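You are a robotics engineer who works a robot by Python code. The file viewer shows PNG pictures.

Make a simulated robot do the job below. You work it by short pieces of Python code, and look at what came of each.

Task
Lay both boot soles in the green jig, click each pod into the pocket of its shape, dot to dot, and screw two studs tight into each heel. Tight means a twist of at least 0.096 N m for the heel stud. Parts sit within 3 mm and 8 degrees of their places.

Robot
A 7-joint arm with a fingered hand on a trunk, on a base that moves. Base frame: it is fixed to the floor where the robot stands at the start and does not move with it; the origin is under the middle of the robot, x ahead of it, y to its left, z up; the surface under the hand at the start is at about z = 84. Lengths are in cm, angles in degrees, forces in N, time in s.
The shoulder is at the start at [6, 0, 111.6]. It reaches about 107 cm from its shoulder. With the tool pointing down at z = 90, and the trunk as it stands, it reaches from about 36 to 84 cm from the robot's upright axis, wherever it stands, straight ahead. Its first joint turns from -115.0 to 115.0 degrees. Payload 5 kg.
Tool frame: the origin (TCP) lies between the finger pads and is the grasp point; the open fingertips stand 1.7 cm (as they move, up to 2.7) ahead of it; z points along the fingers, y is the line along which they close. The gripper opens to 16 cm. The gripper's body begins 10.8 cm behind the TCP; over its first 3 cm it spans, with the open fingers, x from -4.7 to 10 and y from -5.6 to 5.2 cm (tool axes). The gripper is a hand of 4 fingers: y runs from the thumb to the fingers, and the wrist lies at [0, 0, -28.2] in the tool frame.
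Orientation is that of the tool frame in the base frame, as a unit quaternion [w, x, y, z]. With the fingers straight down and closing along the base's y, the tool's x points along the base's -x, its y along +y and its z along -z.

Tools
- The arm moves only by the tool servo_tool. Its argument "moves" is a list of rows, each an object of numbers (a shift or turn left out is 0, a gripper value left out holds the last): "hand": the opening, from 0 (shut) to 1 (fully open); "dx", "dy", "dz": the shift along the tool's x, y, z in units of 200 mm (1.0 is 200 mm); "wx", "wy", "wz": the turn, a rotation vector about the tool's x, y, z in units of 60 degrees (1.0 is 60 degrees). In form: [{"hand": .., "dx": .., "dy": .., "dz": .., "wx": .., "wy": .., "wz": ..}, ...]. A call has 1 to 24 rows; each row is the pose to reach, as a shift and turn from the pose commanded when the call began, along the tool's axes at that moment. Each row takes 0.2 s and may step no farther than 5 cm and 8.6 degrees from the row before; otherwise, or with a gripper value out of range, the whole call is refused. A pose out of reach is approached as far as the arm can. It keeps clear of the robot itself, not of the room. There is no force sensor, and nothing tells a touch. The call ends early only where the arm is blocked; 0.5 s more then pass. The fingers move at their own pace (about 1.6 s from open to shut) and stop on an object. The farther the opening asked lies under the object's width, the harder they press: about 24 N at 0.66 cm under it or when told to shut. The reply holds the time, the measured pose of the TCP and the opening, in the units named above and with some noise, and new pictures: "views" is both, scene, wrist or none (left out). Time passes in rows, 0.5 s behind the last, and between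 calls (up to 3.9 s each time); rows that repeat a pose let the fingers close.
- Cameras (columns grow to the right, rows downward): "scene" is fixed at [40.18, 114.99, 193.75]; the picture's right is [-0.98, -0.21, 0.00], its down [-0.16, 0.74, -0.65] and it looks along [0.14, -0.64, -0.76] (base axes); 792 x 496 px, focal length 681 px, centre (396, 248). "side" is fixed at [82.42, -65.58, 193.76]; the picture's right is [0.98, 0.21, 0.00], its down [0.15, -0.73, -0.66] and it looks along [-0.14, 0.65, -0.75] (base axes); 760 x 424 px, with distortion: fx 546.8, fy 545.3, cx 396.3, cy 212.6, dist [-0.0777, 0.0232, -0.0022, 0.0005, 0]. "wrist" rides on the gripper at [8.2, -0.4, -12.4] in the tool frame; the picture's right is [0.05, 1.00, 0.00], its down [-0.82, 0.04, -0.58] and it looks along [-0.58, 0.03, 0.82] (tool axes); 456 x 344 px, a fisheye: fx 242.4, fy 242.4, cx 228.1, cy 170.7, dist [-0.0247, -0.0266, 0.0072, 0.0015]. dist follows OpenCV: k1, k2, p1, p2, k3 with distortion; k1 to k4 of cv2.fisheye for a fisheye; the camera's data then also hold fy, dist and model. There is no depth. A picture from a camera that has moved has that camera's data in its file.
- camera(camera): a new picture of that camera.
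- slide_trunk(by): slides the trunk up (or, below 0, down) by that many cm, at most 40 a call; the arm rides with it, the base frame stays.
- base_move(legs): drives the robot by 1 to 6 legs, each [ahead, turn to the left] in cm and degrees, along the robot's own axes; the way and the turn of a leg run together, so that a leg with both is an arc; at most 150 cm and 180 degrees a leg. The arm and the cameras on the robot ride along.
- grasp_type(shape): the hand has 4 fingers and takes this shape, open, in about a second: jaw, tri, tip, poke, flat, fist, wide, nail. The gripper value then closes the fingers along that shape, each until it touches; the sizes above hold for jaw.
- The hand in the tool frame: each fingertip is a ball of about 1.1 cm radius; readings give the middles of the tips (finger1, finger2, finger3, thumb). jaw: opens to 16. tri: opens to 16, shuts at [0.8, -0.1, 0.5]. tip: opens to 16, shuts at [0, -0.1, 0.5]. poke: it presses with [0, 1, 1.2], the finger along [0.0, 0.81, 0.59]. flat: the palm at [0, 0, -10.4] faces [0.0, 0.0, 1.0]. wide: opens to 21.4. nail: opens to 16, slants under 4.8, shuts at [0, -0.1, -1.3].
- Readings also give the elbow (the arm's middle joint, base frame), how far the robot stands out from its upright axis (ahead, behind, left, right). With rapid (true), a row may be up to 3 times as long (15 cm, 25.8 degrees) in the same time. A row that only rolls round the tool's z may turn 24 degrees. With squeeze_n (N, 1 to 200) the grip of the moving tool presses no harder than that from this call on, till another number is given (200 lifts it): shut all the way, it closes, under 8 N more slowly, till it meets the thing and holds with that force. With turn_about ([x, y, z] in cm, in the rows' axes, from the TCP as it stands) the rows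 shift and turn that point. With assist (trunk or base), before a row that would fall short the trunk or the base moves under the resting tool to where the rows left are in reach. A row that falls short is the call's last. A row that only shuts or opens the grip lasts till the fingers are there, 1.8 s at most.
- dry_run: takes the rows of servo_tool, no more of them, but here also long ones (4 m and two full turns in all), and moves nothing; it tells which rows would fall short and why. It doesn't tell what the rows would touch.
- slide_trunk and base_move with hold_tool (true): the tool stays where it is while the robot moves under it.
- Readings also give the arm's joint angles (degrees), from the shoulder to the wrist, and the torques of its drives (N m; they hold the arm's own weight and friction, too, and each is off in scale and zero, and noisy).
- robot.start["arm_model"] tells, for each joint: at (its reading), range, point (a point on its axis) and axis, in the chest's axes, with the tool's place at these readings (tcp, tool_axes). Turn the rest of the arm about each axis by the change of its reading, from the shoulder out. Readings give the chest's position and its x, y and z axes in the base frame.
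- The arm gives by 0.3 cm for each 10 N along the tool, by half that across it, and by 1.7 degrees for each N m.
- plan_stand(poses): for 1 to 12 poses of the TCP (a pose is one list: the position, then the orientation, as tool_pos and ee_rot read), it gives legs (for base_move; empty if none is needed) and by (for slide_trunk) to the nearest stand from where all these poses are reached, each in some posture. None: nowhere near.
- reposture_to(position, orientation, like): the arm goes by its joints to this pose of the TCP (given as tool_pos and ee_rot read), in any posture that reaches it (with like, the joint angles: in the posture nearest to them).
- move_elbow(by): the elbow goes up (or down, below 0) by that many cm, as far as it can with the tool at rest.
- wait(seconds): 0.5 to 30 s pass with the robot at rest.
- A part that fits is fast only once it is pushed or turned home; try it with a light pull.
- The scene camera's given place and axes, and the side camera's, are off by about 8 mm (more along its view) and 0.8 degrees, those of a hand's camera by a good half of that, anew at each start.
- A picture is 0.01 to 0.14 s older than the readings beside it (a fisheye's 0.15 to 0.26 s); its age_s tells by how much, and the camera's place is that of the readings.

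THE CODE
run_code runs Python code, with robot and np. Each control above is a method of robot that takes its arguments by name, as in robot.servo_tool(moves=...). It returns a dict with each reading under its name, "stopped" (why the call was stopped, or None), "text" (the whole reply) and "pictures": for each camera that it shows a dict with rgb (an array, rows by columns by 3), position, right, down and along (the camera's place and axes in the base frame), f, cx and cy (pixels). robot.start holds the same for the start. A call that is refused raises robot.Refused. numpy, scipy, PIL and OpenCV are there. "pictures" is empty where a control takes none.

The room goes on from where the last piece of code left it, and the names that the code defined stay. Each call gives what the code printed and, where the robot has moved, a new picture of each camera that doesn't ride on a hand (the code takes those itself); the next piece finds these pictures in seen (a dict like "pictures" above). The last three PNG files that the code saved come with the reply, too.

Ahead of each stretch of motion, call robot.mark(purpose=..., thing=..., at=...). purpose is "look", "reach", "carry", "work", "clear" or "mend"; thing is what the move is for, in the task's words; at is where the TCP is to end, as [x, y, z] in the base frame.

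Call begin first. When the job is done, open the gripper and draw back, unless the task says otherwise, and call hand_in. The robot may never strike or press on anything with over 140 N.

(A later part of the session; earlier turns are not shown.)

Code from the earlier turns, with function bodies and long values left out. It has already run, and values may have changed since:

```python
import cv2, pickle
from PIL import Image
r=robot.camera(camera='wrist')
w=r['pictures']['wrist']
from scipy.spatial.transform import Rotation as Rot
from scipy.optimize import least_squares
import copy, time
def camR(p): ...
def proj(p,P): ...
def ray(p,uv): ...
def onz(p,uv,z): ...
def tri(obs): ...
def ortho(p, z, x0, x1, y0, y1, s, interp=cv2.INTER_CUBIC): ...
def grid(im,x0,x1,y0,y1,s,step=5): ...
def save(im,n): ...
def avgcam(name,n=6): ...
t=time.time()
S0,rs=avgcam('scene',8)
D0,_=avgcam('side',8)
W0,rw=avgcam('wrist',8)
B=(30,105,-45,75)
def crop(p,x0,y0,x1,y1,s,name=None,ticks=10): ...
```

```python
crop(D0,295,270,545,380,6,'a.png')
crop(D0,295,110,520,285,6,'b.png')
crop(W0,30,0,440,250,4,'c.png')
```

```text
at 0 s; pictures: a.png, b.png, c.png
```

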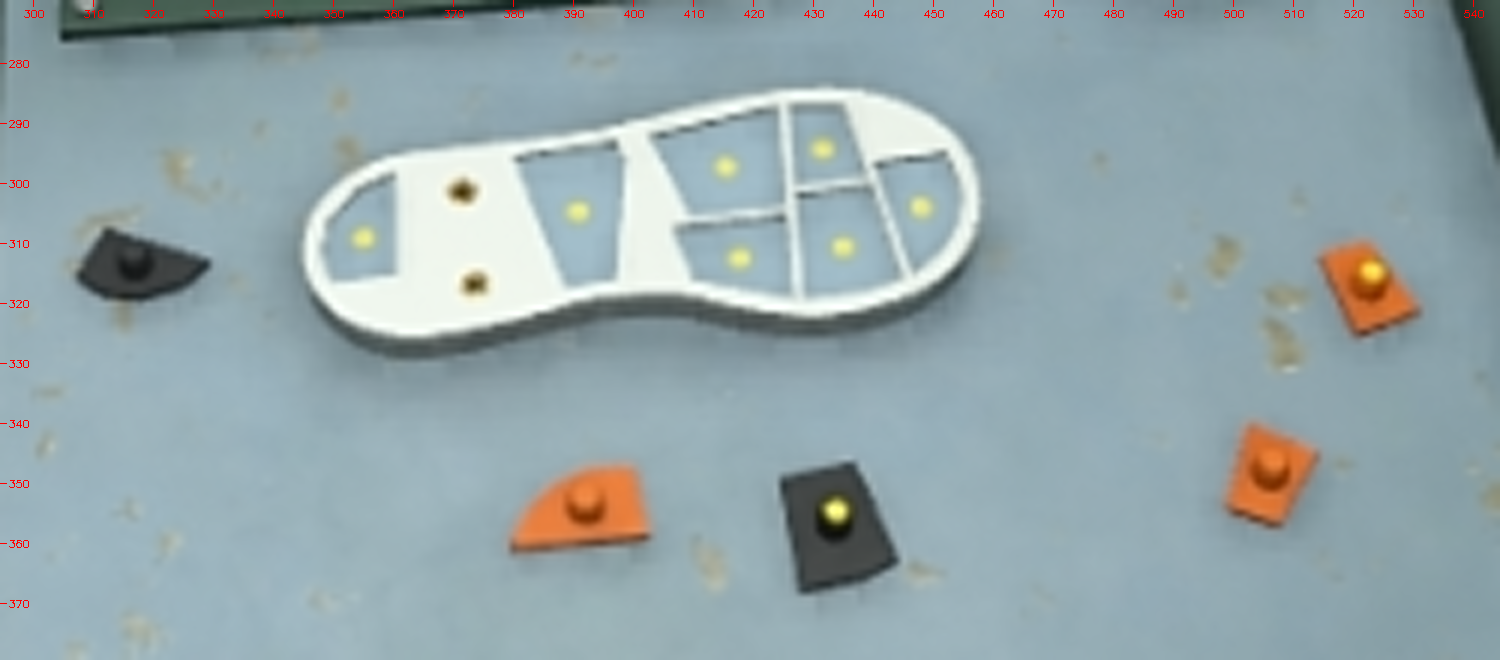

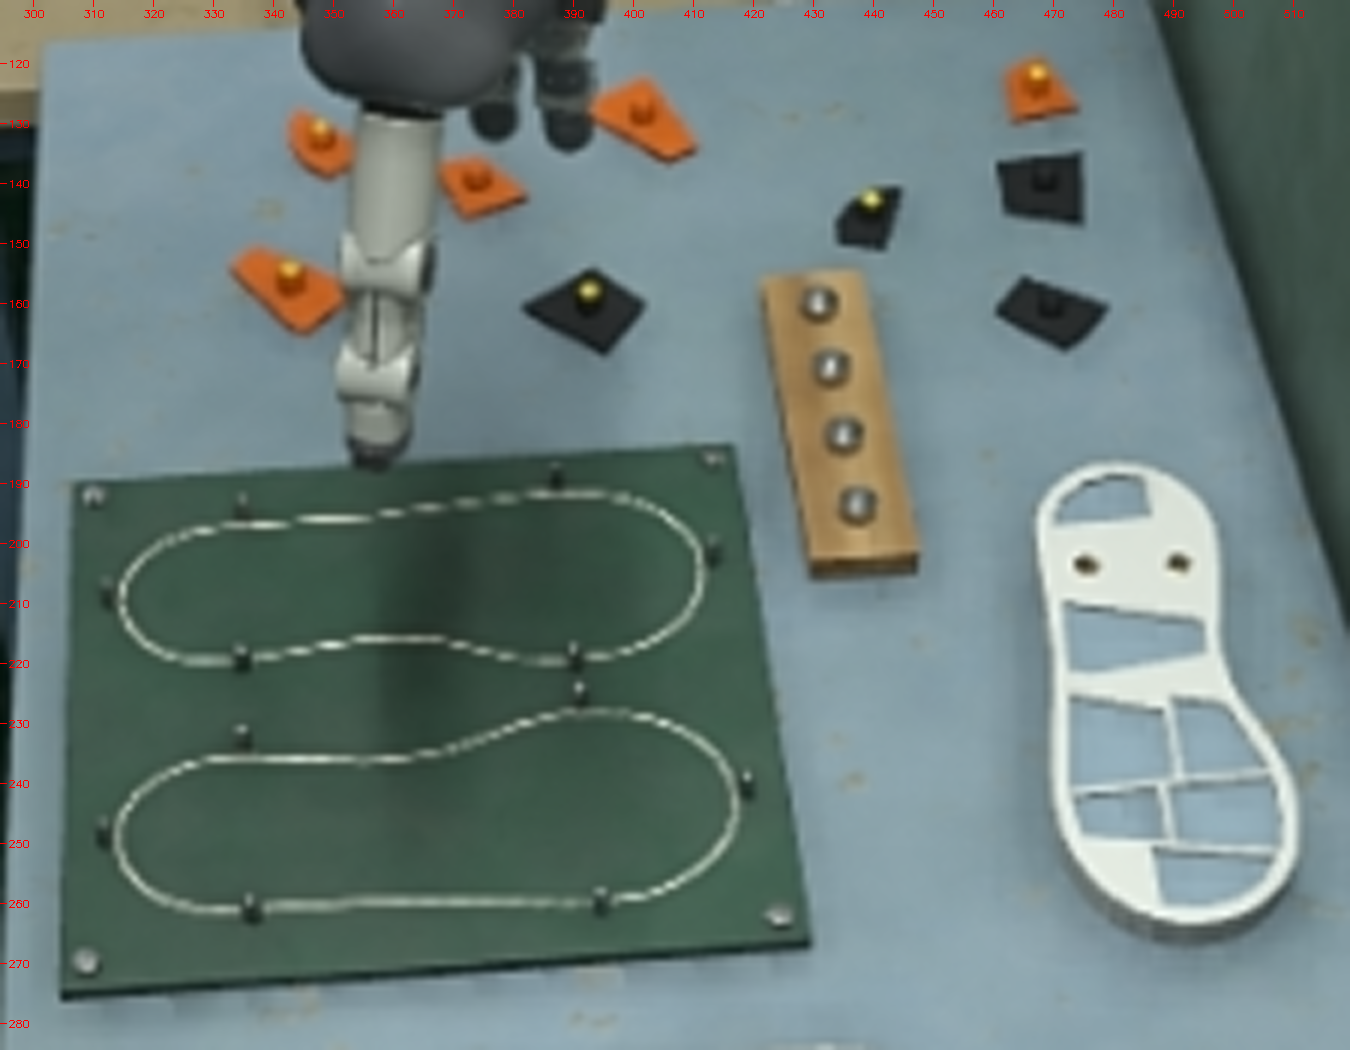

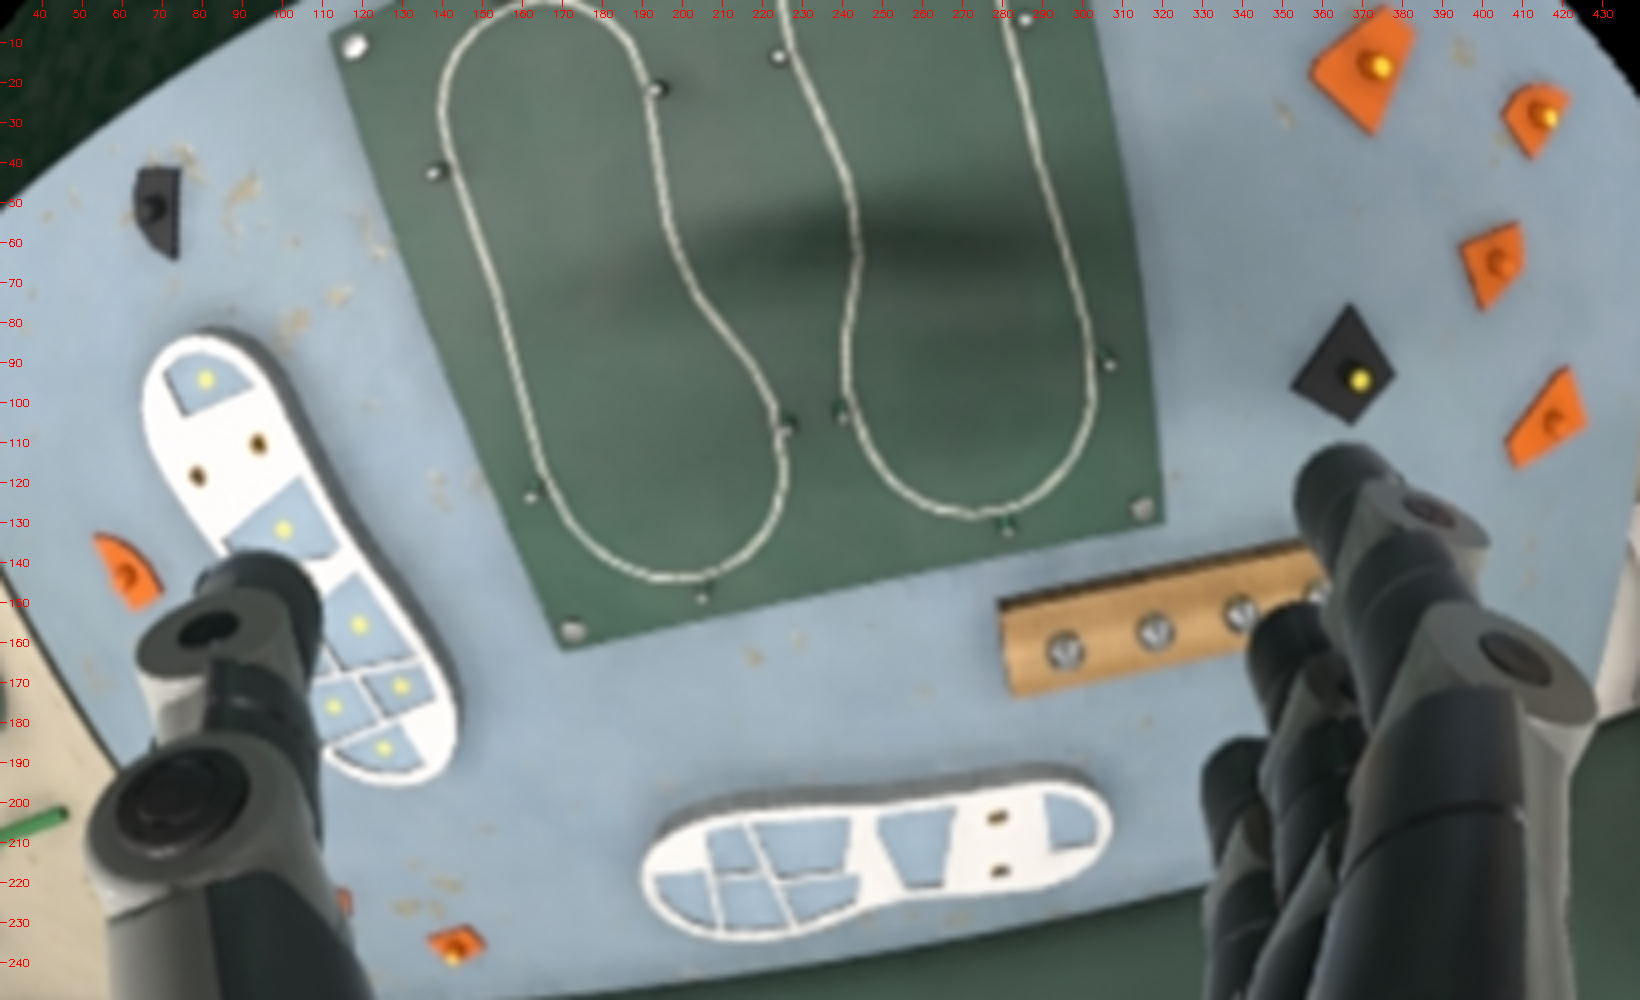

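```python
def score(im,kind):
    im=im.astype(np.float32); R,G,Bl=im[...,0],im[...,1],im[...,2]
    if kind=='yel': return (R+G)/2-Bl
    if kind=='top': return G-0.5*Bl
    if kind=='dark': return -(Bl+G)/2
    if kind=='bright': return (R+G+Bl)/3
def blob(p,uv,kind,rad=4,frac=0.5):
    s=score(p['rgb'],kind); u,v=uv; K=6
    for it in range(2):
        x0=int(round(u))-rad-1;y0=int(round(v))-rad-1
        if x0<0 or y0<0 or x0+2*rad+3>s.shape[1] or y0+2*rad+3>s.shape[0]: return None
        w=cv2.resize(s[y0:y0+2*rad+3,x0:x0+2*rad+3],None,fx=K,fy=K,interpolation=cv2.INTER_CUBIC)
        X,Y=np.meshgrid(x0+(np.arange(w.shape[1])+.5)/K-.5,y0+(np.arange(w.shape[0])+.5)/K-.5)
        d=np.hypot(X-u,Y-v)
        bg=np.median(w[(d>rad-0.7)&(d<rad+0.7)]); pk=w[d<rad*0.6].max()
        m=((w>bg+frac*(pk-bg))&(d<rad)).astype(np.uint8)
        n,l=cv2.connectedComponents(m); i=np.argmax(np.where(d<rad*0.6,w,-1e9)); m=l==l.flat[i]
        u,v=X[m].mean(),Y[m].mean()
    return np.array([u,v])
F={
'aH':('yel',None,(355,309),(81,94)),'aM':('yel',None,(390.7,304.7),(100.3,132)),
'a1':('yel',(358.7,170),(415.3,297.3),(119.3,155.6)),'a2':('yel',(357.7,157.8),(417.7,312.4),None),
'a3':('yel',(342,172.2),(431.5,294.3),(129.7,171)),'a4':('yel',(340.5,159),(434.9,310.5),(113,176)),
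'aT':('yel',(326.7,164),(447.9,304),(125.4,186.4)),
'hA1':('dark',None,(371.3,301.3),(94,110.3)),'hA2':('dark',None,(373.5,316.7),(79,118.4)),
'hB1':('dark',(268.8,267.2),(475.3,203.5),(278.8,203.7)),'hB2':('dark',(247.9,267.3),(490.8,203.2),(279.4,217.2)),
'p1':('top',(455.5,409),(348,131),(417,28.7)),'p2':('top',(457,356),(342.8,154.5),(375,16)),
'p3':('top',(377.5,346.5),(392.7,158),(369.4,94.5)),'p4':('top',(297.7,377.5),(439.7,142.7),None),
'p5':('top',(237,429),(467.5,121.5),None),'p6':('top',(254.8,153.4),(523,315),(142.6,239)),'p7':('top',(346.5,127.6),(433.7,354.5),None),
'j1':('bright',(493,292.4),(310,192),None),'j2':('bright',(349.5,300.4),(413.3,185.5),(315,126.5)),
'j3':('bright',(345.3,203),(424.3,262),(172.8,157)),'j4':('bright',(473,197.2),(308.7,269.5),(118,11))}
OBS=[]
for n,(k,*uvs) in F.items():
    for cn,p,uv in zip(['S','D','W0'],[S0,D0,W0],uvs):
        if uv is None: continue
        q=blob(p,uv,k,rad=5 if n[0] in 'j' else 4,frac=0.3 if n[0]=='j' else 0.5)
        OBS.append((cn,n,q)); 
        if np.linalg.norm(q-uv)>0.5: print(n,cn,uv,q.round(2))
def adj(p,x):
    q=dict(p); R=camR(p); R2=Rot.from_rotvec(np.radians(x[3:6])).as_matrix()@R
    q['position']=np.asarray(p['position'])+x[:3]@R; q['right'],q['down'],q['along']=R2; return q
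names=list(F)
cams={'S':S0,'D':D0,'W0':W0}
P0=np.array([tri([(cams[c],q) for c,m,q in OBS if m==n]) for n in names])
def grp(n): return {'a':0,'h':1,'p':2,'j':3}[n[0]]
def res(x):
    cs={'S':adj(S0,x[0:6]),'D':adj(D0,x[6:12]),'W0':adj(W0,x[12:18])}
    zs=x[18:22]; P=x[22:].reshape(-1,3); r=[]
    for c,n,q in OBS: r+=list((proj(cs[c],P[names.index(n)])-q)/(0.4 if n[0]=='j' else 0.2))
    r+=list(x[0:3]/[.6,.6,1.0])+list(x[3:6]/.6)+list(x[6:9]/[.6,.6,1.])+list(x[9:12]/.6)+list(x[12:15]/.35)+list(x[15:18]/.35)
    r+=[(P[i,2]-zs[grp(n)])/0.02 for i,n in enumerate(names)]
    return np.array(r)
sol=least_squares(res,np.r_[np.zeros(18),[85.5]*4,P0.ravel()],loss='soft_l1')
x=sol.x; print(x[:18].reshape(3,6).round(2),x[18:22].round(2),np.sqrt(np.mean(sol.fun[:2*len(OBS)]**2)))
PT={n:x[22:].reshape(-1,3)[i] for i,n in enumerate(names)}
for n in names: print(n,PT[n].round(2))
xS,xD,xW=x[0:6],x[6:12],x[12:18]
Sc,Dc,Wc=adj(S0,xS),adj(D0,xD),adj(W0,xW)
```

```text
p1 S (455.5, 409) [455.2  408.13]
p2 S (457, 356) [457.06 354.6 ]
j1 D (310, 192) [309.23 191.95]
j2 D (413.3, 185.5) [413.42 180.47]
j3 S (345.3, 203) [345.67 203.5 ]
[[ 0.25  0.04  0.61  0.18 -0.44  0.66]
 [-0.28  0.01 -0.81  0.1   0.08  0.22]
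 [ 0.11  0.13  0.09 -0.12 -0.03 -0.12]] [85.57 85.94 85.79 85.29] 1.197921415734769
aH [59.25 -3.13 85.58]
aM [67.04 -0.21 85.57]
a1 [72.24  2.99 85.57]
a2 [73.51 -0.97 85.58]
a3 [75.8   4.6  85.58]
a4 [77.32  0.34 85.57]
aT [79.96  2.74 85.57]
hA1 [62.51 -0.51 85.93]
hA2 [63.94 -4.43 85.94]
hB1 [82.51 35.37 85.93]
hB2 [86.6  36.33 85.94]
p1 [40.74 57.61 85.78]
p2 [42.17 46.9  85.79]
p3 [56.8  48.51 85.79]
p4 [69.11 58.03 85.79]
p5 [76.05 69.71 85.78]
p6 [97.28  3.33 85.78]
p7 [ 78.89 -10.77  85.79]
j1 [37.42 30.78 85.28]
j2 [64.64 39.22 85.29]
j3 [72.41 13.8  85.28]
j4 [45.26  5.46 85.29]
at 0 s; pictures: none, as the robot has not moved
```

```python
OBS=[(c,n,(np.array([413.3,185.5]) if (c,n)==('D','j2') else np.array([310.,192.]) if (c,n)==('D','j1') else q)) for c,n,q in OBS]
sol=least_squares(res,x,loss='soft_l1'); x=sol.x
print(x[:18].reshape(3,6).round(2),x[18:22].round(2),np.sqrt(np.mean(sol.fun[:2*len(OBS)]**2)))
PT={n:x[22:].reshape(-1,3)[i] for i,n in enumerate(names)}
xS,xD,xW=x[0:6],x[6:12],x[12:18]
Sc,Dc,Wc=adj(S0,xS),adj(D0,xD),adj(W0,xW)
def zsweep(pa,pb,box,zs,kind,s=10,hp=8):
    out=[]
    for z in zs:
        a=score(ortho(pa,z,*box,s),kind);b=score(ortho(pb,z,*box,s),kind)
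        a=cv2.GaussianBlur(a,(0,0),1.5)-cv2.GaussianBlur(a,(0,0),hp);b=cv2.GaussianBlur(b,(0,0),1.5)-cv2.GaussianBlur(b,(0,0),hp)
        out.append(np.corrcoef(a.ravel(),b.ravel())[0,1])
    i=int(np.argmax(out)); return round(zs[i],2),round(out[i],2)
zs=np.arange(83,88,0.04)
print('table',zsweep(Sc,Dc,(88,94,-2,6),zs,'yel'),zsweep(Sc,Dc,(48,54,-3,2),zs,'yel'),zsweep(Sc,Dc,(60,70,62,67),zs,'yel'),zsweep(Sc,Dc,(73,78,18,26),zs,'yel'))
print('jig line',zsweep(Sc,Dc,(50,58,17,27),zs,'bright'),zsweep(Sc,Dc,(53,62,9.5,14),zs,'bright'))
print('sole B top',zsweep(Sc,Dc,(85,91,19,32),zs,'bright'))
print('pod',zsweep(Sc,Dc,(53,61,45,52),zs,'bright'),zsweep(Sc,Dc,(74,81,58,66),zs,'bright'),zsweep(Sc,Dc,(76,82,-14,-7),zs,'bright'))
print('rack',zsweep(Sc,Dc,(64,77,32,54),zs,'yel'))
B=(33,103,-20,75)
save(grid(ortho(Sc,84.4,*B,13),*B,13),'a.png')
save(grid(ortho(Dc,84.4,*B,13),*B,13),'b.png')
crop(S0,480,100,792,496,3,'c.png',ticks=20)
```

```text
[[ 0.26  0.05  0.61  0.18 -0.43  0.65]
 [-0.28  0.   -0.82  0.1   0.08  0.22]
 [ 0.11  0.14  0.09 -0.12 -0.04 -0.12]] [85.58 85.94 85.79 85.26] 0.2832555383145696
table (np.float64(84.2), np.float64(0.99)) (np.float64(84.2), np.float64(0.99)) (np.float64(84.16), np.float64(0.82)) (np.float64(84.16), np.float64(0.97))
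jig line (np.float64(85.0), np.float64(0.87)) (np.float64(85.0), np.float64(0.8))
sole B top (np.float64(86.04), np.float64(0.77))
pod (np.float64(84.4), np.float64(0.76)) (np.float64(84.4), np.float64(0.92)) (np.float64(84.44), np.float64(0.71))
rack (np.float64(85.92), np.float64(0.82))
at 0 s; pictures: a.png, b.png, c.png
```

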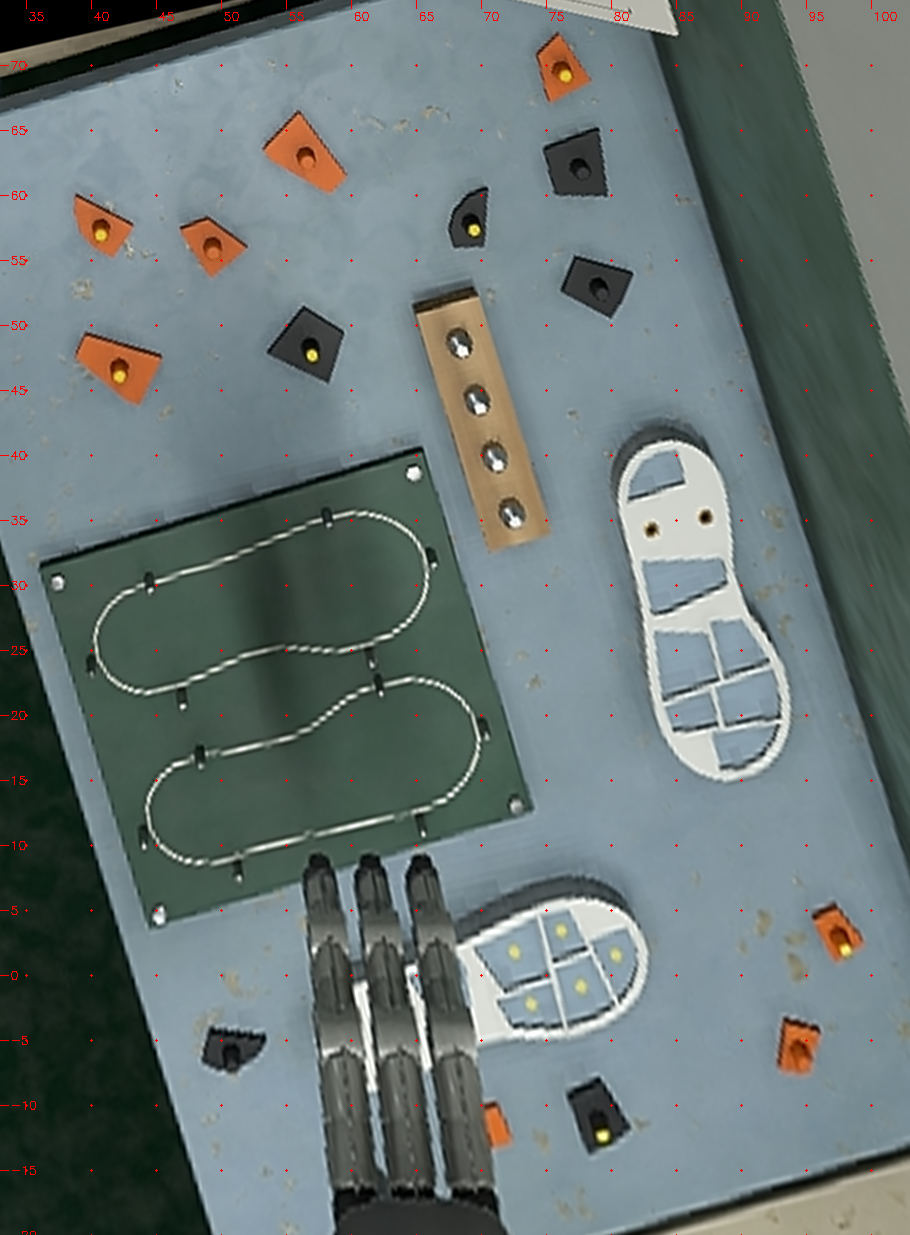

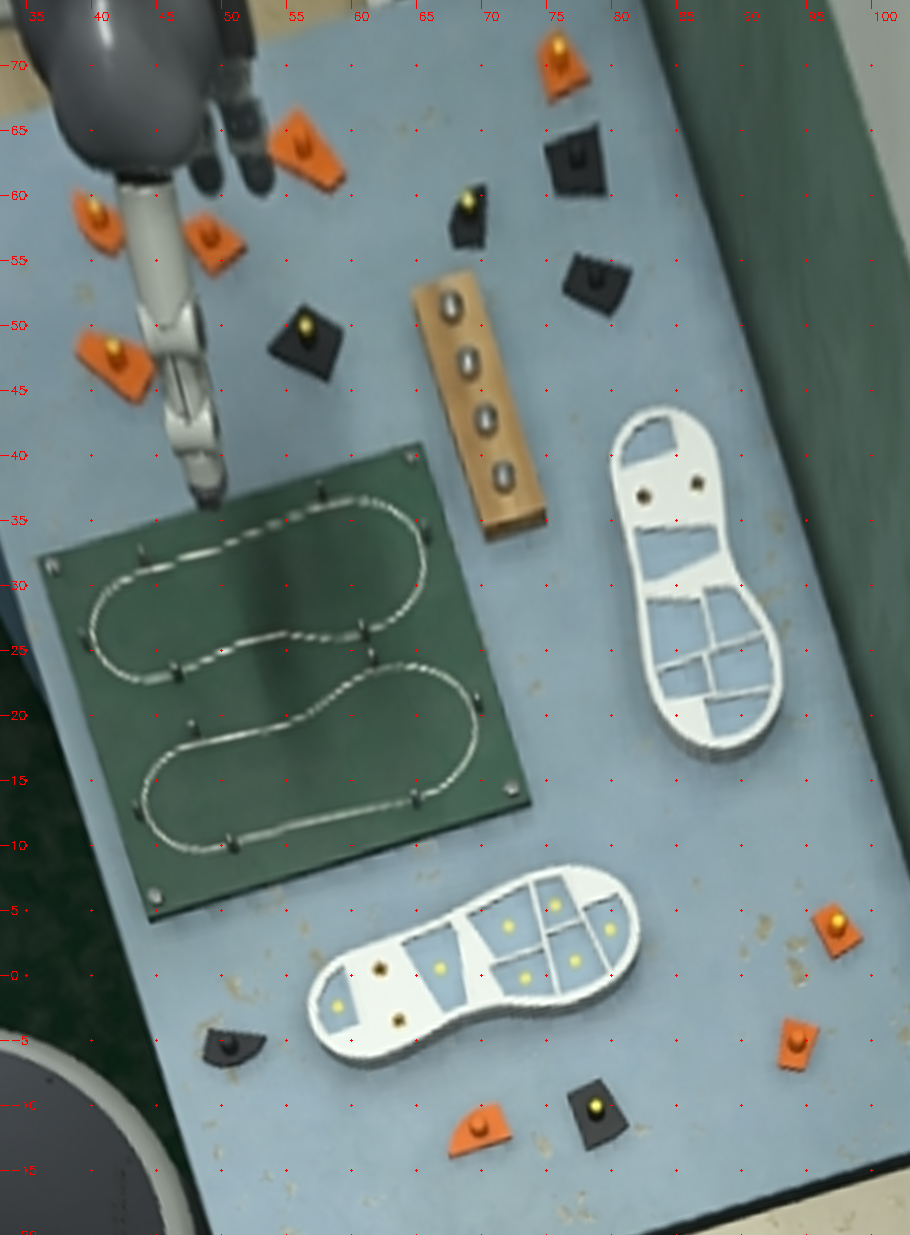

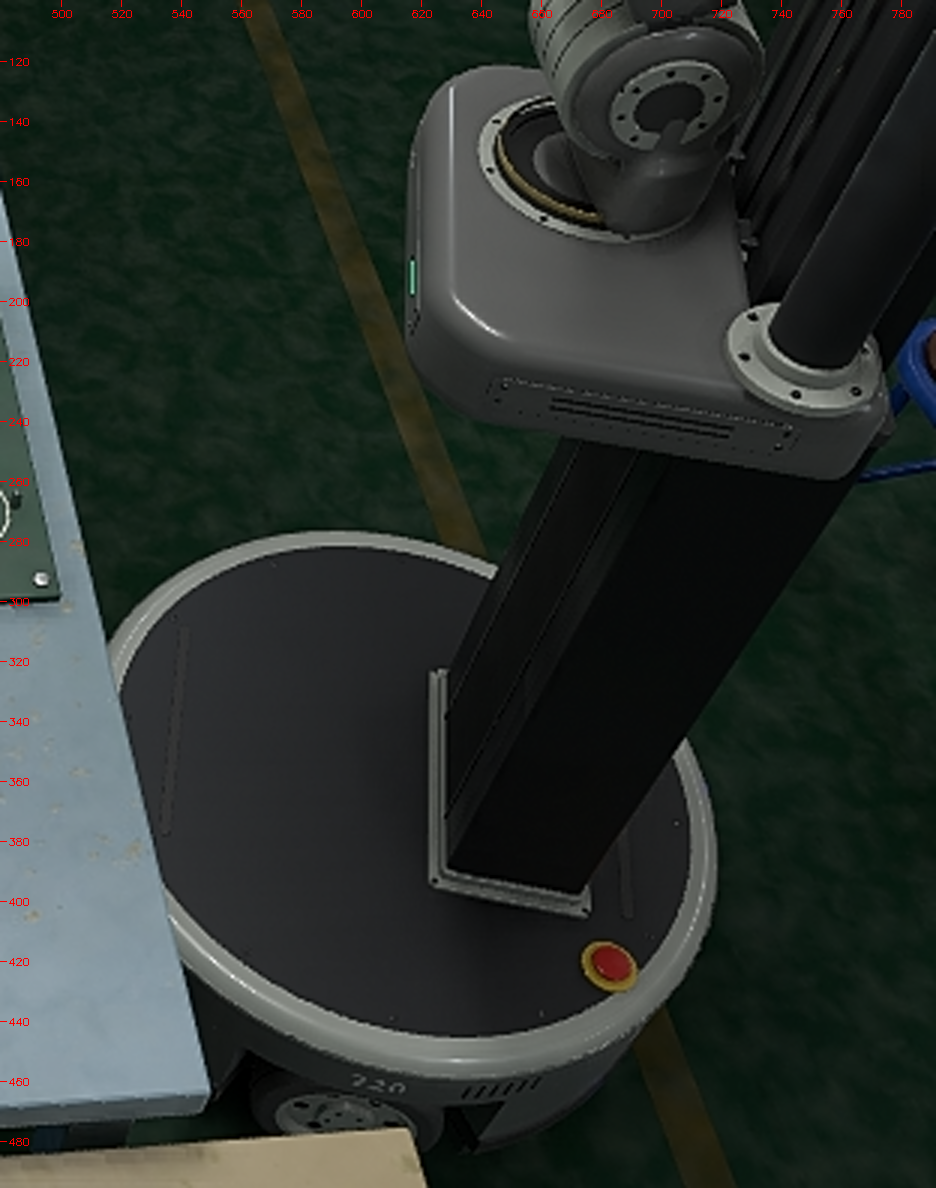

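```python
g=lambda im:255*(np.clip(im,0,255)/255)**0.5
crop(g(D0['rgb']),200,80,340,424,4,'a.png',ticks=20)
crop(g(S0['rgb']),420,380,700,496,5,'b.png',ticks=20)
crop(g(S0['rgb']),400,0,560,200,5,'c.png',ticks=20)
for uv in [(548,466),(468,110),(500,260)]: print('edge',onz(Sc,uv,84.18).round(1))
for uv in [(302,117),(290,412),(573,388),(486,108)]: print('edge',onz(Dc,uv,84.18).round(1))
def quat(R): q=Rot.from_matrix(R).as_quat(); return [q[3],q[0],q[1],q[2]]
def Rq(q): return Rot.from_quat([q[1],q[2],q[3],q[0]]).as_matrix()
RD=np.diag([-1.,1,-1])
def Ryaw(a): return Rot.from_euler('z',a,degrees=True).as_matrix()@RD
pts=[(97.3,3.3),(76,69.7),(42.5,25.5),(46.5,12.5),(50.5,-5.5),(40.7,57.6)]
r=robot.plan_stand(poses=[[a,b,86.5]+quat(Ryaw(16)) for a,b in pts]); print(r['text'])
r=robot.plan_stand(poses=[[a,b,86.5]+quat(Ryaw(16)) for a,b in [(86,28),(53,28),(57,15),(68,0)]]); print(r['text'])
```

```text
edge [24.  63.7 84.2]
edge [ 51.2 -26.6  84.2]
edge [37.2 21.2 84.2]
edge [24.  62.9 84.2]
edge [ 52.1 -29.1  84.2]
edge [109.1 -11.7  84.2]
edge [81.  80.  84.2]
legs: None
by: None
legs: [[22.5, 0.0]]
by: 0.0
at 0 s; pictures: scene, side, a.png, b.png, c.png
```

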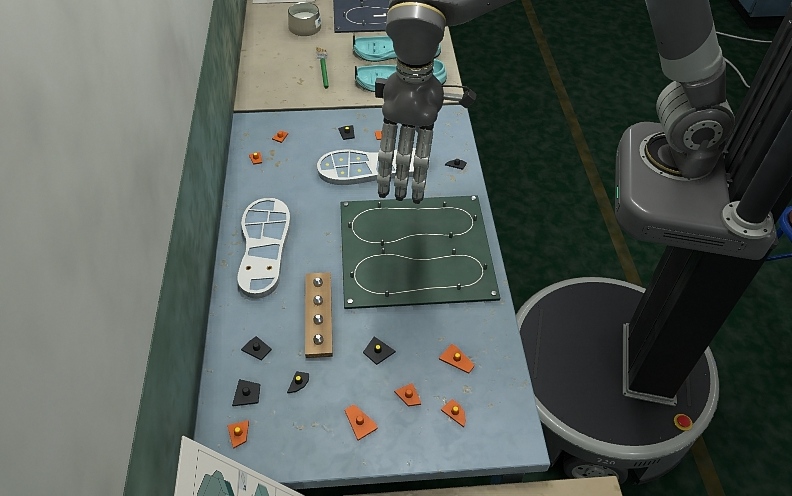

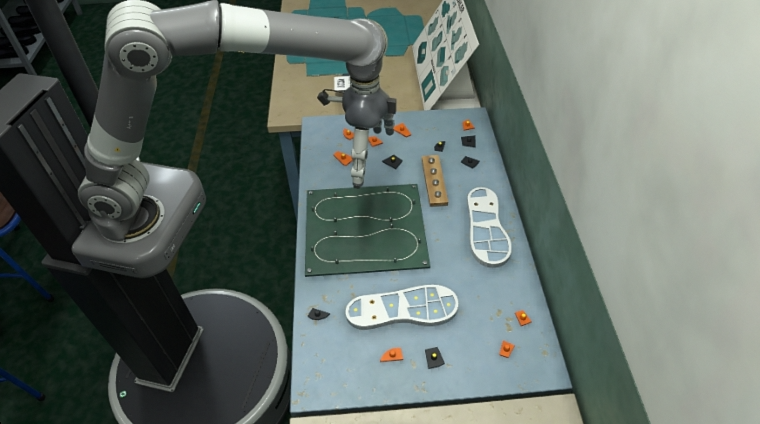

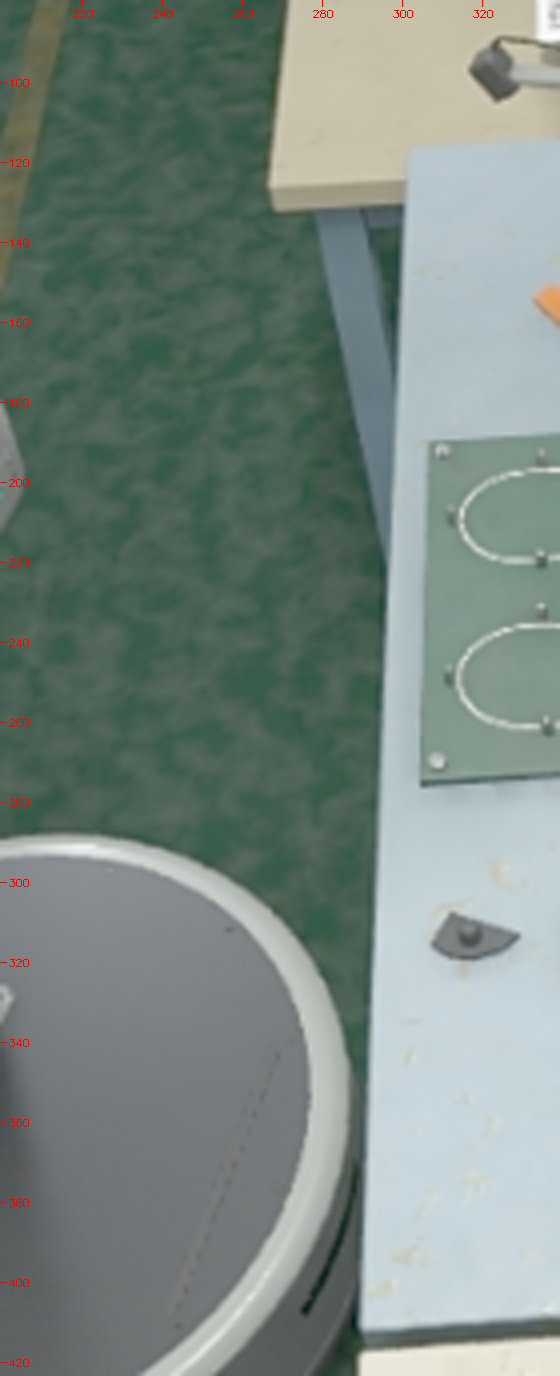

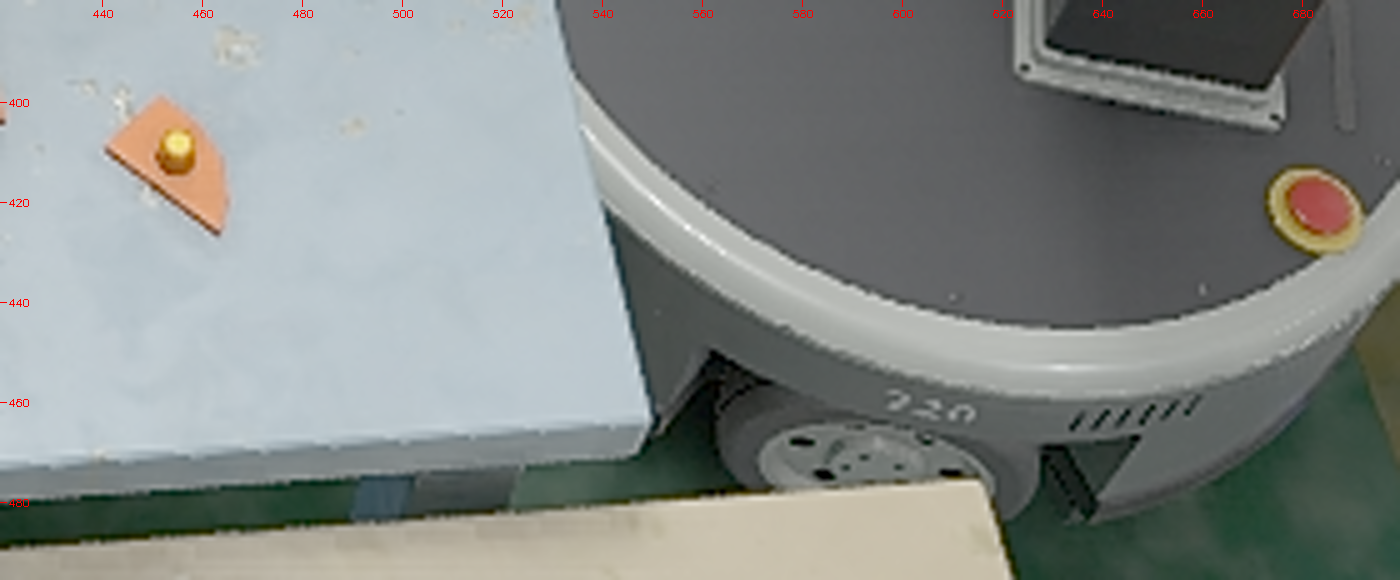

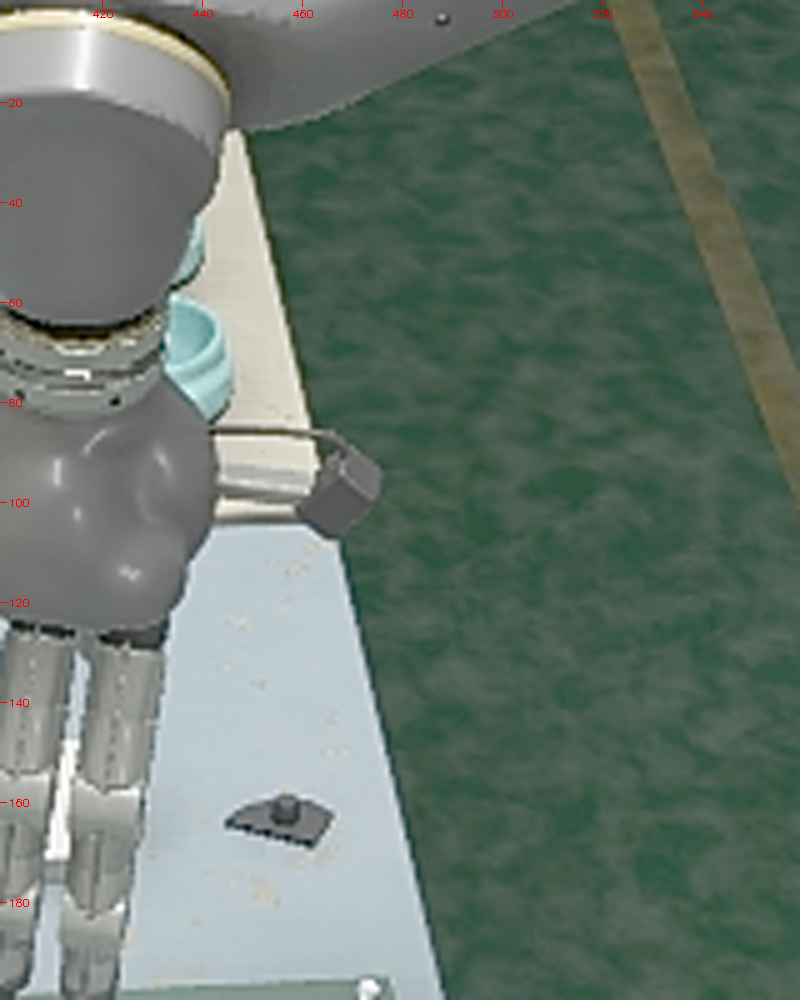

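```python
TH=17.0
eu=np.array([np.cos(np.radians(TH)),np.sin(np.radians(TH))]); ev=np.array([-eu[1],eu[0]])
def endpose(legs,st=(0,0,0)):
    x,y,h=st
    for a,t in legs:
        if abs(t)<1e-6: x+=a*np.cos(np.radians(h)); y+=a*np.sin(np.radians(h))
        else:
            ch=a*np.sinc(np.radians(t)/2/np.pi); x+=ch*np.cos(np.radians(h+t/2)); y+=ch*np.sin(np.radians(h+t/2)); h+=t
    return x,y,h
def ps(pts,z=86.5,yaw=17):
    r=robot.plan_stand(poses=[[a,b,z]+quat(Ryaw(yaw)) for a,b in pts])
    if r['legs'] is None: print(pts,None); return
    e=endpose(r['legs']); print(pts,r['legs'],r['by'],np.round(e,1),'uv',round(np.dot(e[:2],eu),1),round(np.dot(e[:2],ev),1))
for pts in [[(86,28)],[(97.3,3.3)],[(76,69.7)],[(97.3,3.3),(76,69.7)],[(97.3,3.3),(76,69.7),(55,28)],[(105,32)],[(115,35)],[(130,40)],[(97.3,3.3),(46.5,12.5)],[(76,69.7),(42.5,25.5)]]:
    ps(pts)
```

```text
[(86, 28)] [[0.0, 18.4], [23.72, 0.0], [0.0, -18.4]] 0.0 [22.5  7.5  0. ] uv 23.7 0.6
[(97.3, 3.3)] [[30.0, 0.0]] 0.0 [30.  0.  0.] uv 28.7 -8.8
[(76, 69.7)] [[0.0, 36.9], [37.5, 0.0], [0.0, -36.9]] 0.0 [30.  22.5  0. ] uv 35.3 12.8
[(97.3, 3.3), (76, 69.7)] [[0.0, 36.9], [37.5, 0.0], [0.0, -36.9]] 0.0 [30.  22.5  0. ] uv 35.3 12.8
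[(97.3, 3.3), (76, 69.7), (55, 28)] [[0.0, 33.7], [27.04, 0.0], [0.0, -33.7]] 10.0 [22.5 15.   0. ] uv 25.9 7.8
[(105, 32)] [[0.0, 31.0], [43.73, 0.0], [0.0, -16.0]] 0.0 [37.5 22.5 15. ] uv 42.4 10.6
[(115, 35)] [[0.0, 31.0], [43.73, 0.0], [0.0, -16.0]] 0.0 [37.5 22.5 15. ] uv 42.4 10.6
[(130, 40)] None
[(97.3, 3.3), (46.5, 12.5)] [[0.0, -18.4], [23.72, 0.0], [0.0, 18.4]] 20.0 [22.5 -7.5  0. ] uv 19.3 -13.7
[(76, 69.7), (42.5, 25.5)] [[0.0, 76.0], [30.92, 0.0], [0.0, -76.0]] 10.0 [ 7.5 30.   0. ] uv 15.9 26.5
at 0 s; pictures: scene, side
```

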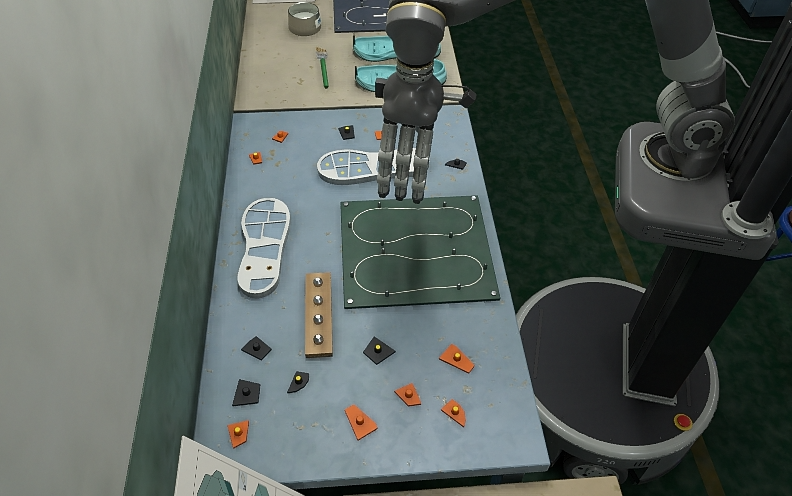

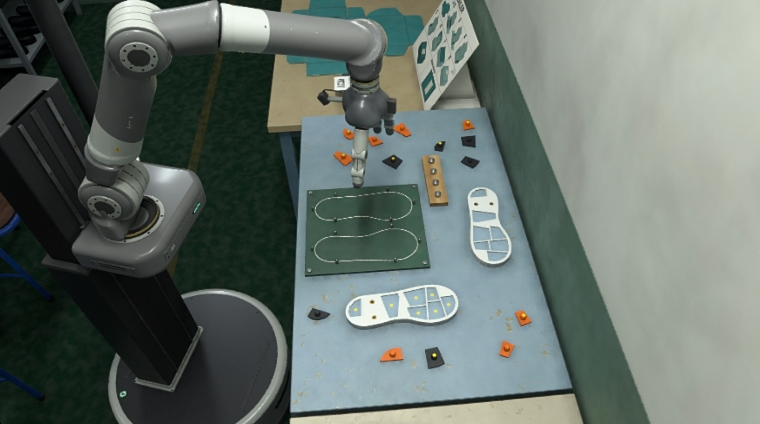

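```python
def uv_(P): return np.array([P[:2]@eu,P[:2]@ev,P[2]]).round(1)
for px in [(490,479),(502,478),(512,477),(522,476),(400,482),(310,488)]:
    print(px,[uv_(onz(Sc,px,z)) for z in (0,15,30,70,78)])
crop(255*(np.clip(S0['rgb'],0,255)/255)**0.4,290,455,580,496,5,'a.png',ticks=20)
# reach test from here
r0=robot.start
def rows_to(P,R,Pc,Rc,hand=None):
    d=Rc.T@(np.asarray(P)-Pc)/20; w=np.degrees(Rot.from_matrix(Rc.T@R).as_rotvec())/60
    o=dict(dx=d[0],dy=d[1],dz=d[2],wx=w[0],wy=w[1],wz=w[2])
    if hand is not None:o['hand']=hand
    return {k:float(v) for k,v in o.items()}
Pc=np.array(r0['tool_pos']);Rc=Rq(r0['ee_rot'])
for P in [(80,10,86),(82,10,86),(84,10,86),(83,10,94),(36,5,86),(32,5,86)]:
    print(P,robot.dry_run(moves=[rows_to(P,RD,Pc,Rc)])['text'])
```

```text
(490, 479) [array([36. , 22.6,  0. ]), array([38.8, 28.5, 15. ]), array([41.6, 34.3, 30. ]), array([49. , 49.9, 70. ]), array([50.5, 53. , 78. ])]
(502, 478) [array([32.5, 22.6,  0. ]), array([35.6, 28.4, 15. ]), array([38.6, 34.3, 30. ]), array([46.7, 49.9, 70. ]), array([48.3, 53. , 78. ])]
(512, 477) [array([29.5, 22.5,  0. ]), array([32.8, 28.4, 15. ]), array([36.1, 34.2, 30. ]), array([44.8, 49.8, 70. ]), array([46.6, 52.9, 78. ])]
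(522, 476) [array([26.6, 22.4,  0. ]), array([30.1, 28.3, 15. ]), array([33.6, 34.1, 30. ]), array([42.9, 49.7, 70. ]), array([44.8, 52.9, 78. ])]
(400, 482) [array([62.1, 21.6,  0. ]), array([62.9, 27.6, 15. ]), array([63.6, 33.5, 30. ]), array([65.6, 49.2, 70. ]), array([66. , 52.4, 78. ])]
(310, 488) [array([88. , 21.5,  0. ]), array([86.8, 27.4, 15. ]), array([85.5, 33.4, 30. ]), array([82.1, 49.2, 70. ]), array([81.5, 52.3, 78. ])]
(80, 10, 86) every row is in reach
fingertips at the last pose, as now bent (base frame): [[76.9, 18.9, 85.4], [79.9, 18.9, 85.4], [82.9, 18.9, 85.4], [79.9, 0.7, 85.7]]
(82, 10, 86) every row is in reach
fingertips at the last pose, as now bent (base frame): [[78.9, 18.9, 85.4], [81.9, 18.9, 85.4], [84.9, 18.9, 85.4], [81.9, 0.7, 85.7]]
(84, 10, 86) every row is in reach
fingertips at the last pose, as now bent (base frame): [[80.9, 18.9, 85.4], [83.9, 18.9, 85.4], [86.9, 18.9, 85.4], [83.9, 0.7, 85.7]]
(83, 10, 94) every row is in reach
fingertips at the last pose, as now bent (base frame): [[80.0, 18.9, 93.4], [83.0, 18.9, 93.4], [86.0, 18.9, 93.4], [83.0, 0.7, 93.7]]
(36, 5, 86) every row is in reach
fingertips at the last pose, as now bent (base frame): [[32.9, 13.9, 85.4], [35.9, 13.9, 85.4], [38.9, 13.9, 85.4], [35.9, -4.3, 85.7]]
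(32, 5, 86) would fall short: row 1 (row 1: joint 4 at its end (1 is at the shoulder); short by 4.0 cm and 0.0 degrees; the last pose is in reach with the trunk moved by -15.0 cm; with assist the robot looks for a place from which the rows are in reach)
fingertips at the last pose, as now bent (base frame): [[28.9, 13.9, 85.5], [31.9, 13.9, 85.4], [34.9, 13.9, 85.4], [31.9, -4.3, 85.7]]
at 0 s; pictures: scene, side, a.png
```

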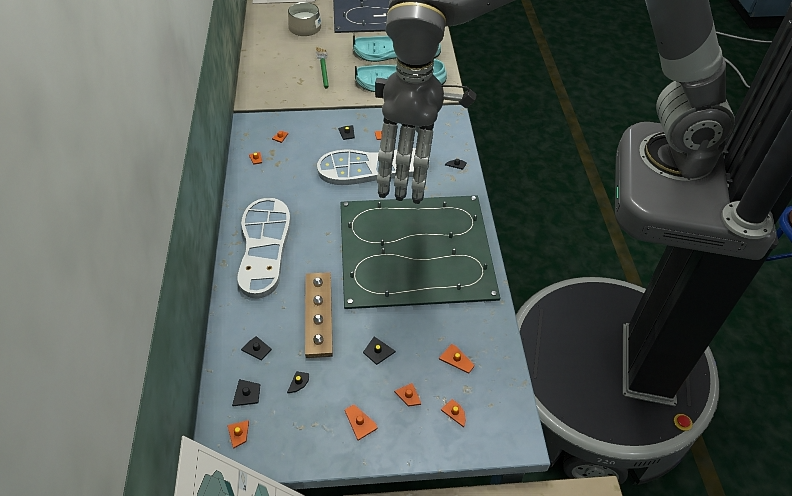

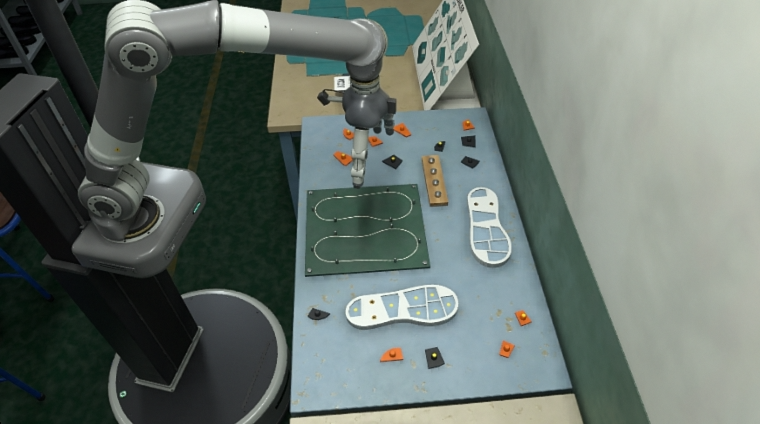

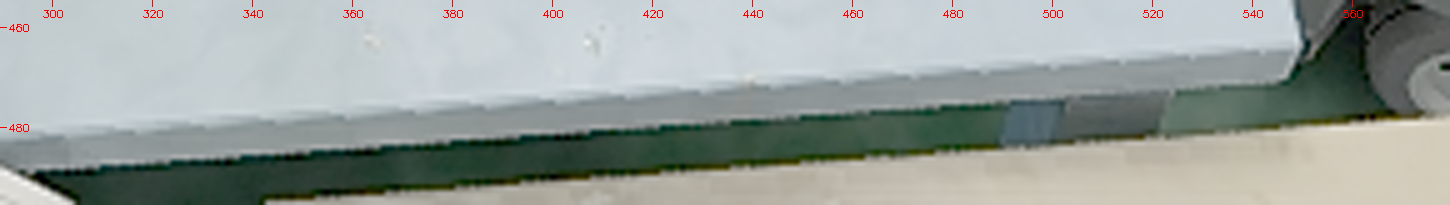

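```python
from scipy.spatial import cKDTree
from scipy.ndimage import map_coordinates, gaussian_filter1d
ZT,ZJ,HS=84.18,85.0,1.8
def rot2(a): a=np.radians(a); return np.array([[np.cos(a),-np.sin(a)],[np.sin(a),np.cos(a)]])
def T2(pose,pts): return np.asarray(pts)@rot2(pose[2]).T+np.asarray(pose[:2])
def T2i(pose,pts): return (np.asarray(pts)-np.asarray(pose[:2]))@rot2(pose[2])
def resamp(c,n):
    c=np.vstack([c,c[:1]]); d=np.r_[0,np.cumsum(np.linalg.norm(np.diff(c,axis=0),axis=1))]
    t=np.linspace(0,d[-1],n,endpoint=False); return np.stack([np.interp(t,d,c[:,0]),np.interp(t,d,c[:,1])],1)
def area(c): return 0.5*np.sum(c[:,0]*np.roll(c[:,1],-1)-c[:,1]*np.roll(c[:,0],-1))
def normals(c):
    t=np.roll(c,-1,0)-np.roll(c,1,0); t/=np.linalg.norm(t,axis=1)[:,None]
    return np.stack([t[:,1],-t[:,0]],1)*np.sign(area(c))
def outline(p,box,z,thr):
    s=20; o=ortho(p,z,*box,s)[...,0]; m=(o>thr).astype(np.uint8)
    cs,_=cv2.findContours(m,cv2.RETR_EXTERNAL,cv2.CHAIN_APPROX_NONE); c=max(cs,key=cv2.contourArea)[:,0].astype(float)
    c=np.stack([box[0]+(c[:,0]+.5)/s,box[3]-(c[:,1]+.5)/s],1); c=resamp(c,600)
    c=gaussian_filter1d(c,5,axis=0,mode='wrap'); 
    if area(c)<0:c=c[::-1]
    return c+normals(c)*0.025
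cA=outline(Dc,(54,86,-10,10),ZT+HS,190); cB=outline(Sc,(77,96,13,45),ZT+HS,170); cB2=outline(Dc,(77,96,13,45),ZT+HS,185)
def icp(tmpl,pts,pose,off=True):
    n=normals(tmpl); tr=cKDTree(tmpl)
    def f(x):
        q=T2i(x,pts); d,i=tr.query(q); return np.sum((q-tmpl[i])*n[i],1)-(x[3] if off else 0)
    s=least_squares(f,np.r_[pose,0.],loss='soft_l1',f_scale=0.05,diff_step=None); return s.x,np.std(s.fun)
# sole frame: origin between the holes
hm=(PT['hA1'][:2]+PT['hA2'][:2])/2; d=PT['hA1'][:2]-PT['hA2'][:2]; aA=np.degrees(np.arctan2(d[1],d[0]))-90
poseA=np.r_[hm,aA]; tA=T2i(poseA,cA); MIR=np.array([1,-1.])
tB=(tA*MIR)[::-1]
hm=(PT['hB1'][:2]+PT['hB2'][:2])/2; d=PT['hB2'][:2]-PT['hB1'][:2]; aB=np.degrees(np.arctan2(d[1],d[0]))-90
print('holes',poseA,hm,aB,np.linalg.norm(d))
xb,e=icp(tB,cB,np.r_[hm,aB]);print(xb,e); xb2,e=icp(tB,cB2,np.r_[hm,aB]);print(xb2,e)
poseB=(xb[:3]+xb2[:3])/2
print('extent',tA.min(0),tA.max(0))
def linepts(p,z,tm,pose,rng=0.7):
    c=T2(pose,tm[::3]); n=normals(c); t=np.linspace(-rng,rng,57)
    P=c[:,None]+n[:,None]*t[None,:,None]; uv=proj(p,np.dstack([P,np.full(P.shape[:2],z)]))
    v=map_coordinates(p['rgb'][...,0],[uv[...,1],uv[...,0]],order=3,mode='nearest'); v=v-np.median(v,1)[:,None]
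    w=np.clip(v-0.4*v.max(1)[:,None],0,None); ok=v.max(1)>30
    return (c+n*((w*t).sum(1)/(w.sum(1)+1e-9))[:,None])[ok]
JA=np.array([46.3,26.6,16.]);JB=np.array([50.2,13.6,18.])
for it in range(4):
    for nm,tm in (('A',tA),('B',tB)):
        J=JA if nm=='A' else JB; xs=[]
        for p in (Sc,Dc):
            xx,e=icp(tm,linepts(p,ZJ,tm,J,1.0 if it<2 else 0.6),J); xs.append(xx)
            if it==3: print(nm,xx.round(2),round(e,3))
        J[:]=np.mean(xs,0)[:3]
B=(33,98,-10,45);s=18
def draw(im,pts,B,s,col=(255,0,0),closed=True):
    q=np.stack([(pts[:,0]-B[0])*s-.5,(B[3]-pts[:,1])*s-.5],1); cv2.polylines(im,[(q*16).astype(np.int32)],closed,col,1,cv2.LINE_AA,4)
im=grid(ortho(Sc,ZJ,*B,s),*B,s)
draw(im,T2(JA,tA),B,s);draw(im,T2(JB,tB),B,s); save(im,'a.png')
im=grid(ortho(Dc,ZT+HS,*B,s),*B,s)
draw(im,T2(poseA,tA),B,s);draw(im,T2(poseB,tB),B,s); save(im,'b.png')
for xx in np.arange(-2,17,1.):
    k=np.abs(tA[:,0]-xx)<0.1; print(xx,tA[k,1].min().round(2),tA[k,1].max().round(2))
```

```text
holes [63.22716832 -2.46000656 19.98388974] [84.55991077 35.85177107] -76.79130458181795 4.208029549407187
[ 8.45214703e+01  3.58543312e+01 -7.64431614e+01  1.74765484e-02] 0.02441500431136075
[ 8.45455109e+01  3.57397158e+01 -7.64756345e+01 -2.67002767e-02] 0.028075183734352357
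extent [-6.2540733  -5.18945783] [19.7948431   4.98625841]
A [4.651e+01 2.689e+01 1.677e+01 1.000e-02] 0.094
A [4.650e+01 2.686e+01 1.679e+01 2.000e-02] 0.101
B [5.051e+01 1.383e+01 1.727e+01 2.000e-02] 0.11
B [5.052e+01 1.383e+01 1.726e+01 2.000e-02] 0.078
-2.0 -4.02 4.08
-1.0 -4.0 4.11
0.0 -3.94 4.12
1.0 -3.83 4.11
2.0 -3.68 4.11
3.0 -3.49 4.09
4.0 -3.33 4.1
5.0 -3.27 4.14
6.0 -3.32 4.22
7.0 -3.44 4.36
8.0 -3.66 4.5
9.0 -4.1 4.64
10.0 -4.5 4.78
11.0 -4.8 4.88
12.0 -5.08 4.95
13.0 -5.19 4.99
14.0 -5.16 4.94
15.0 -5.04 4.81
16.0 -4.82 4.58
at 0 s; pictures: a.png, b.png
```

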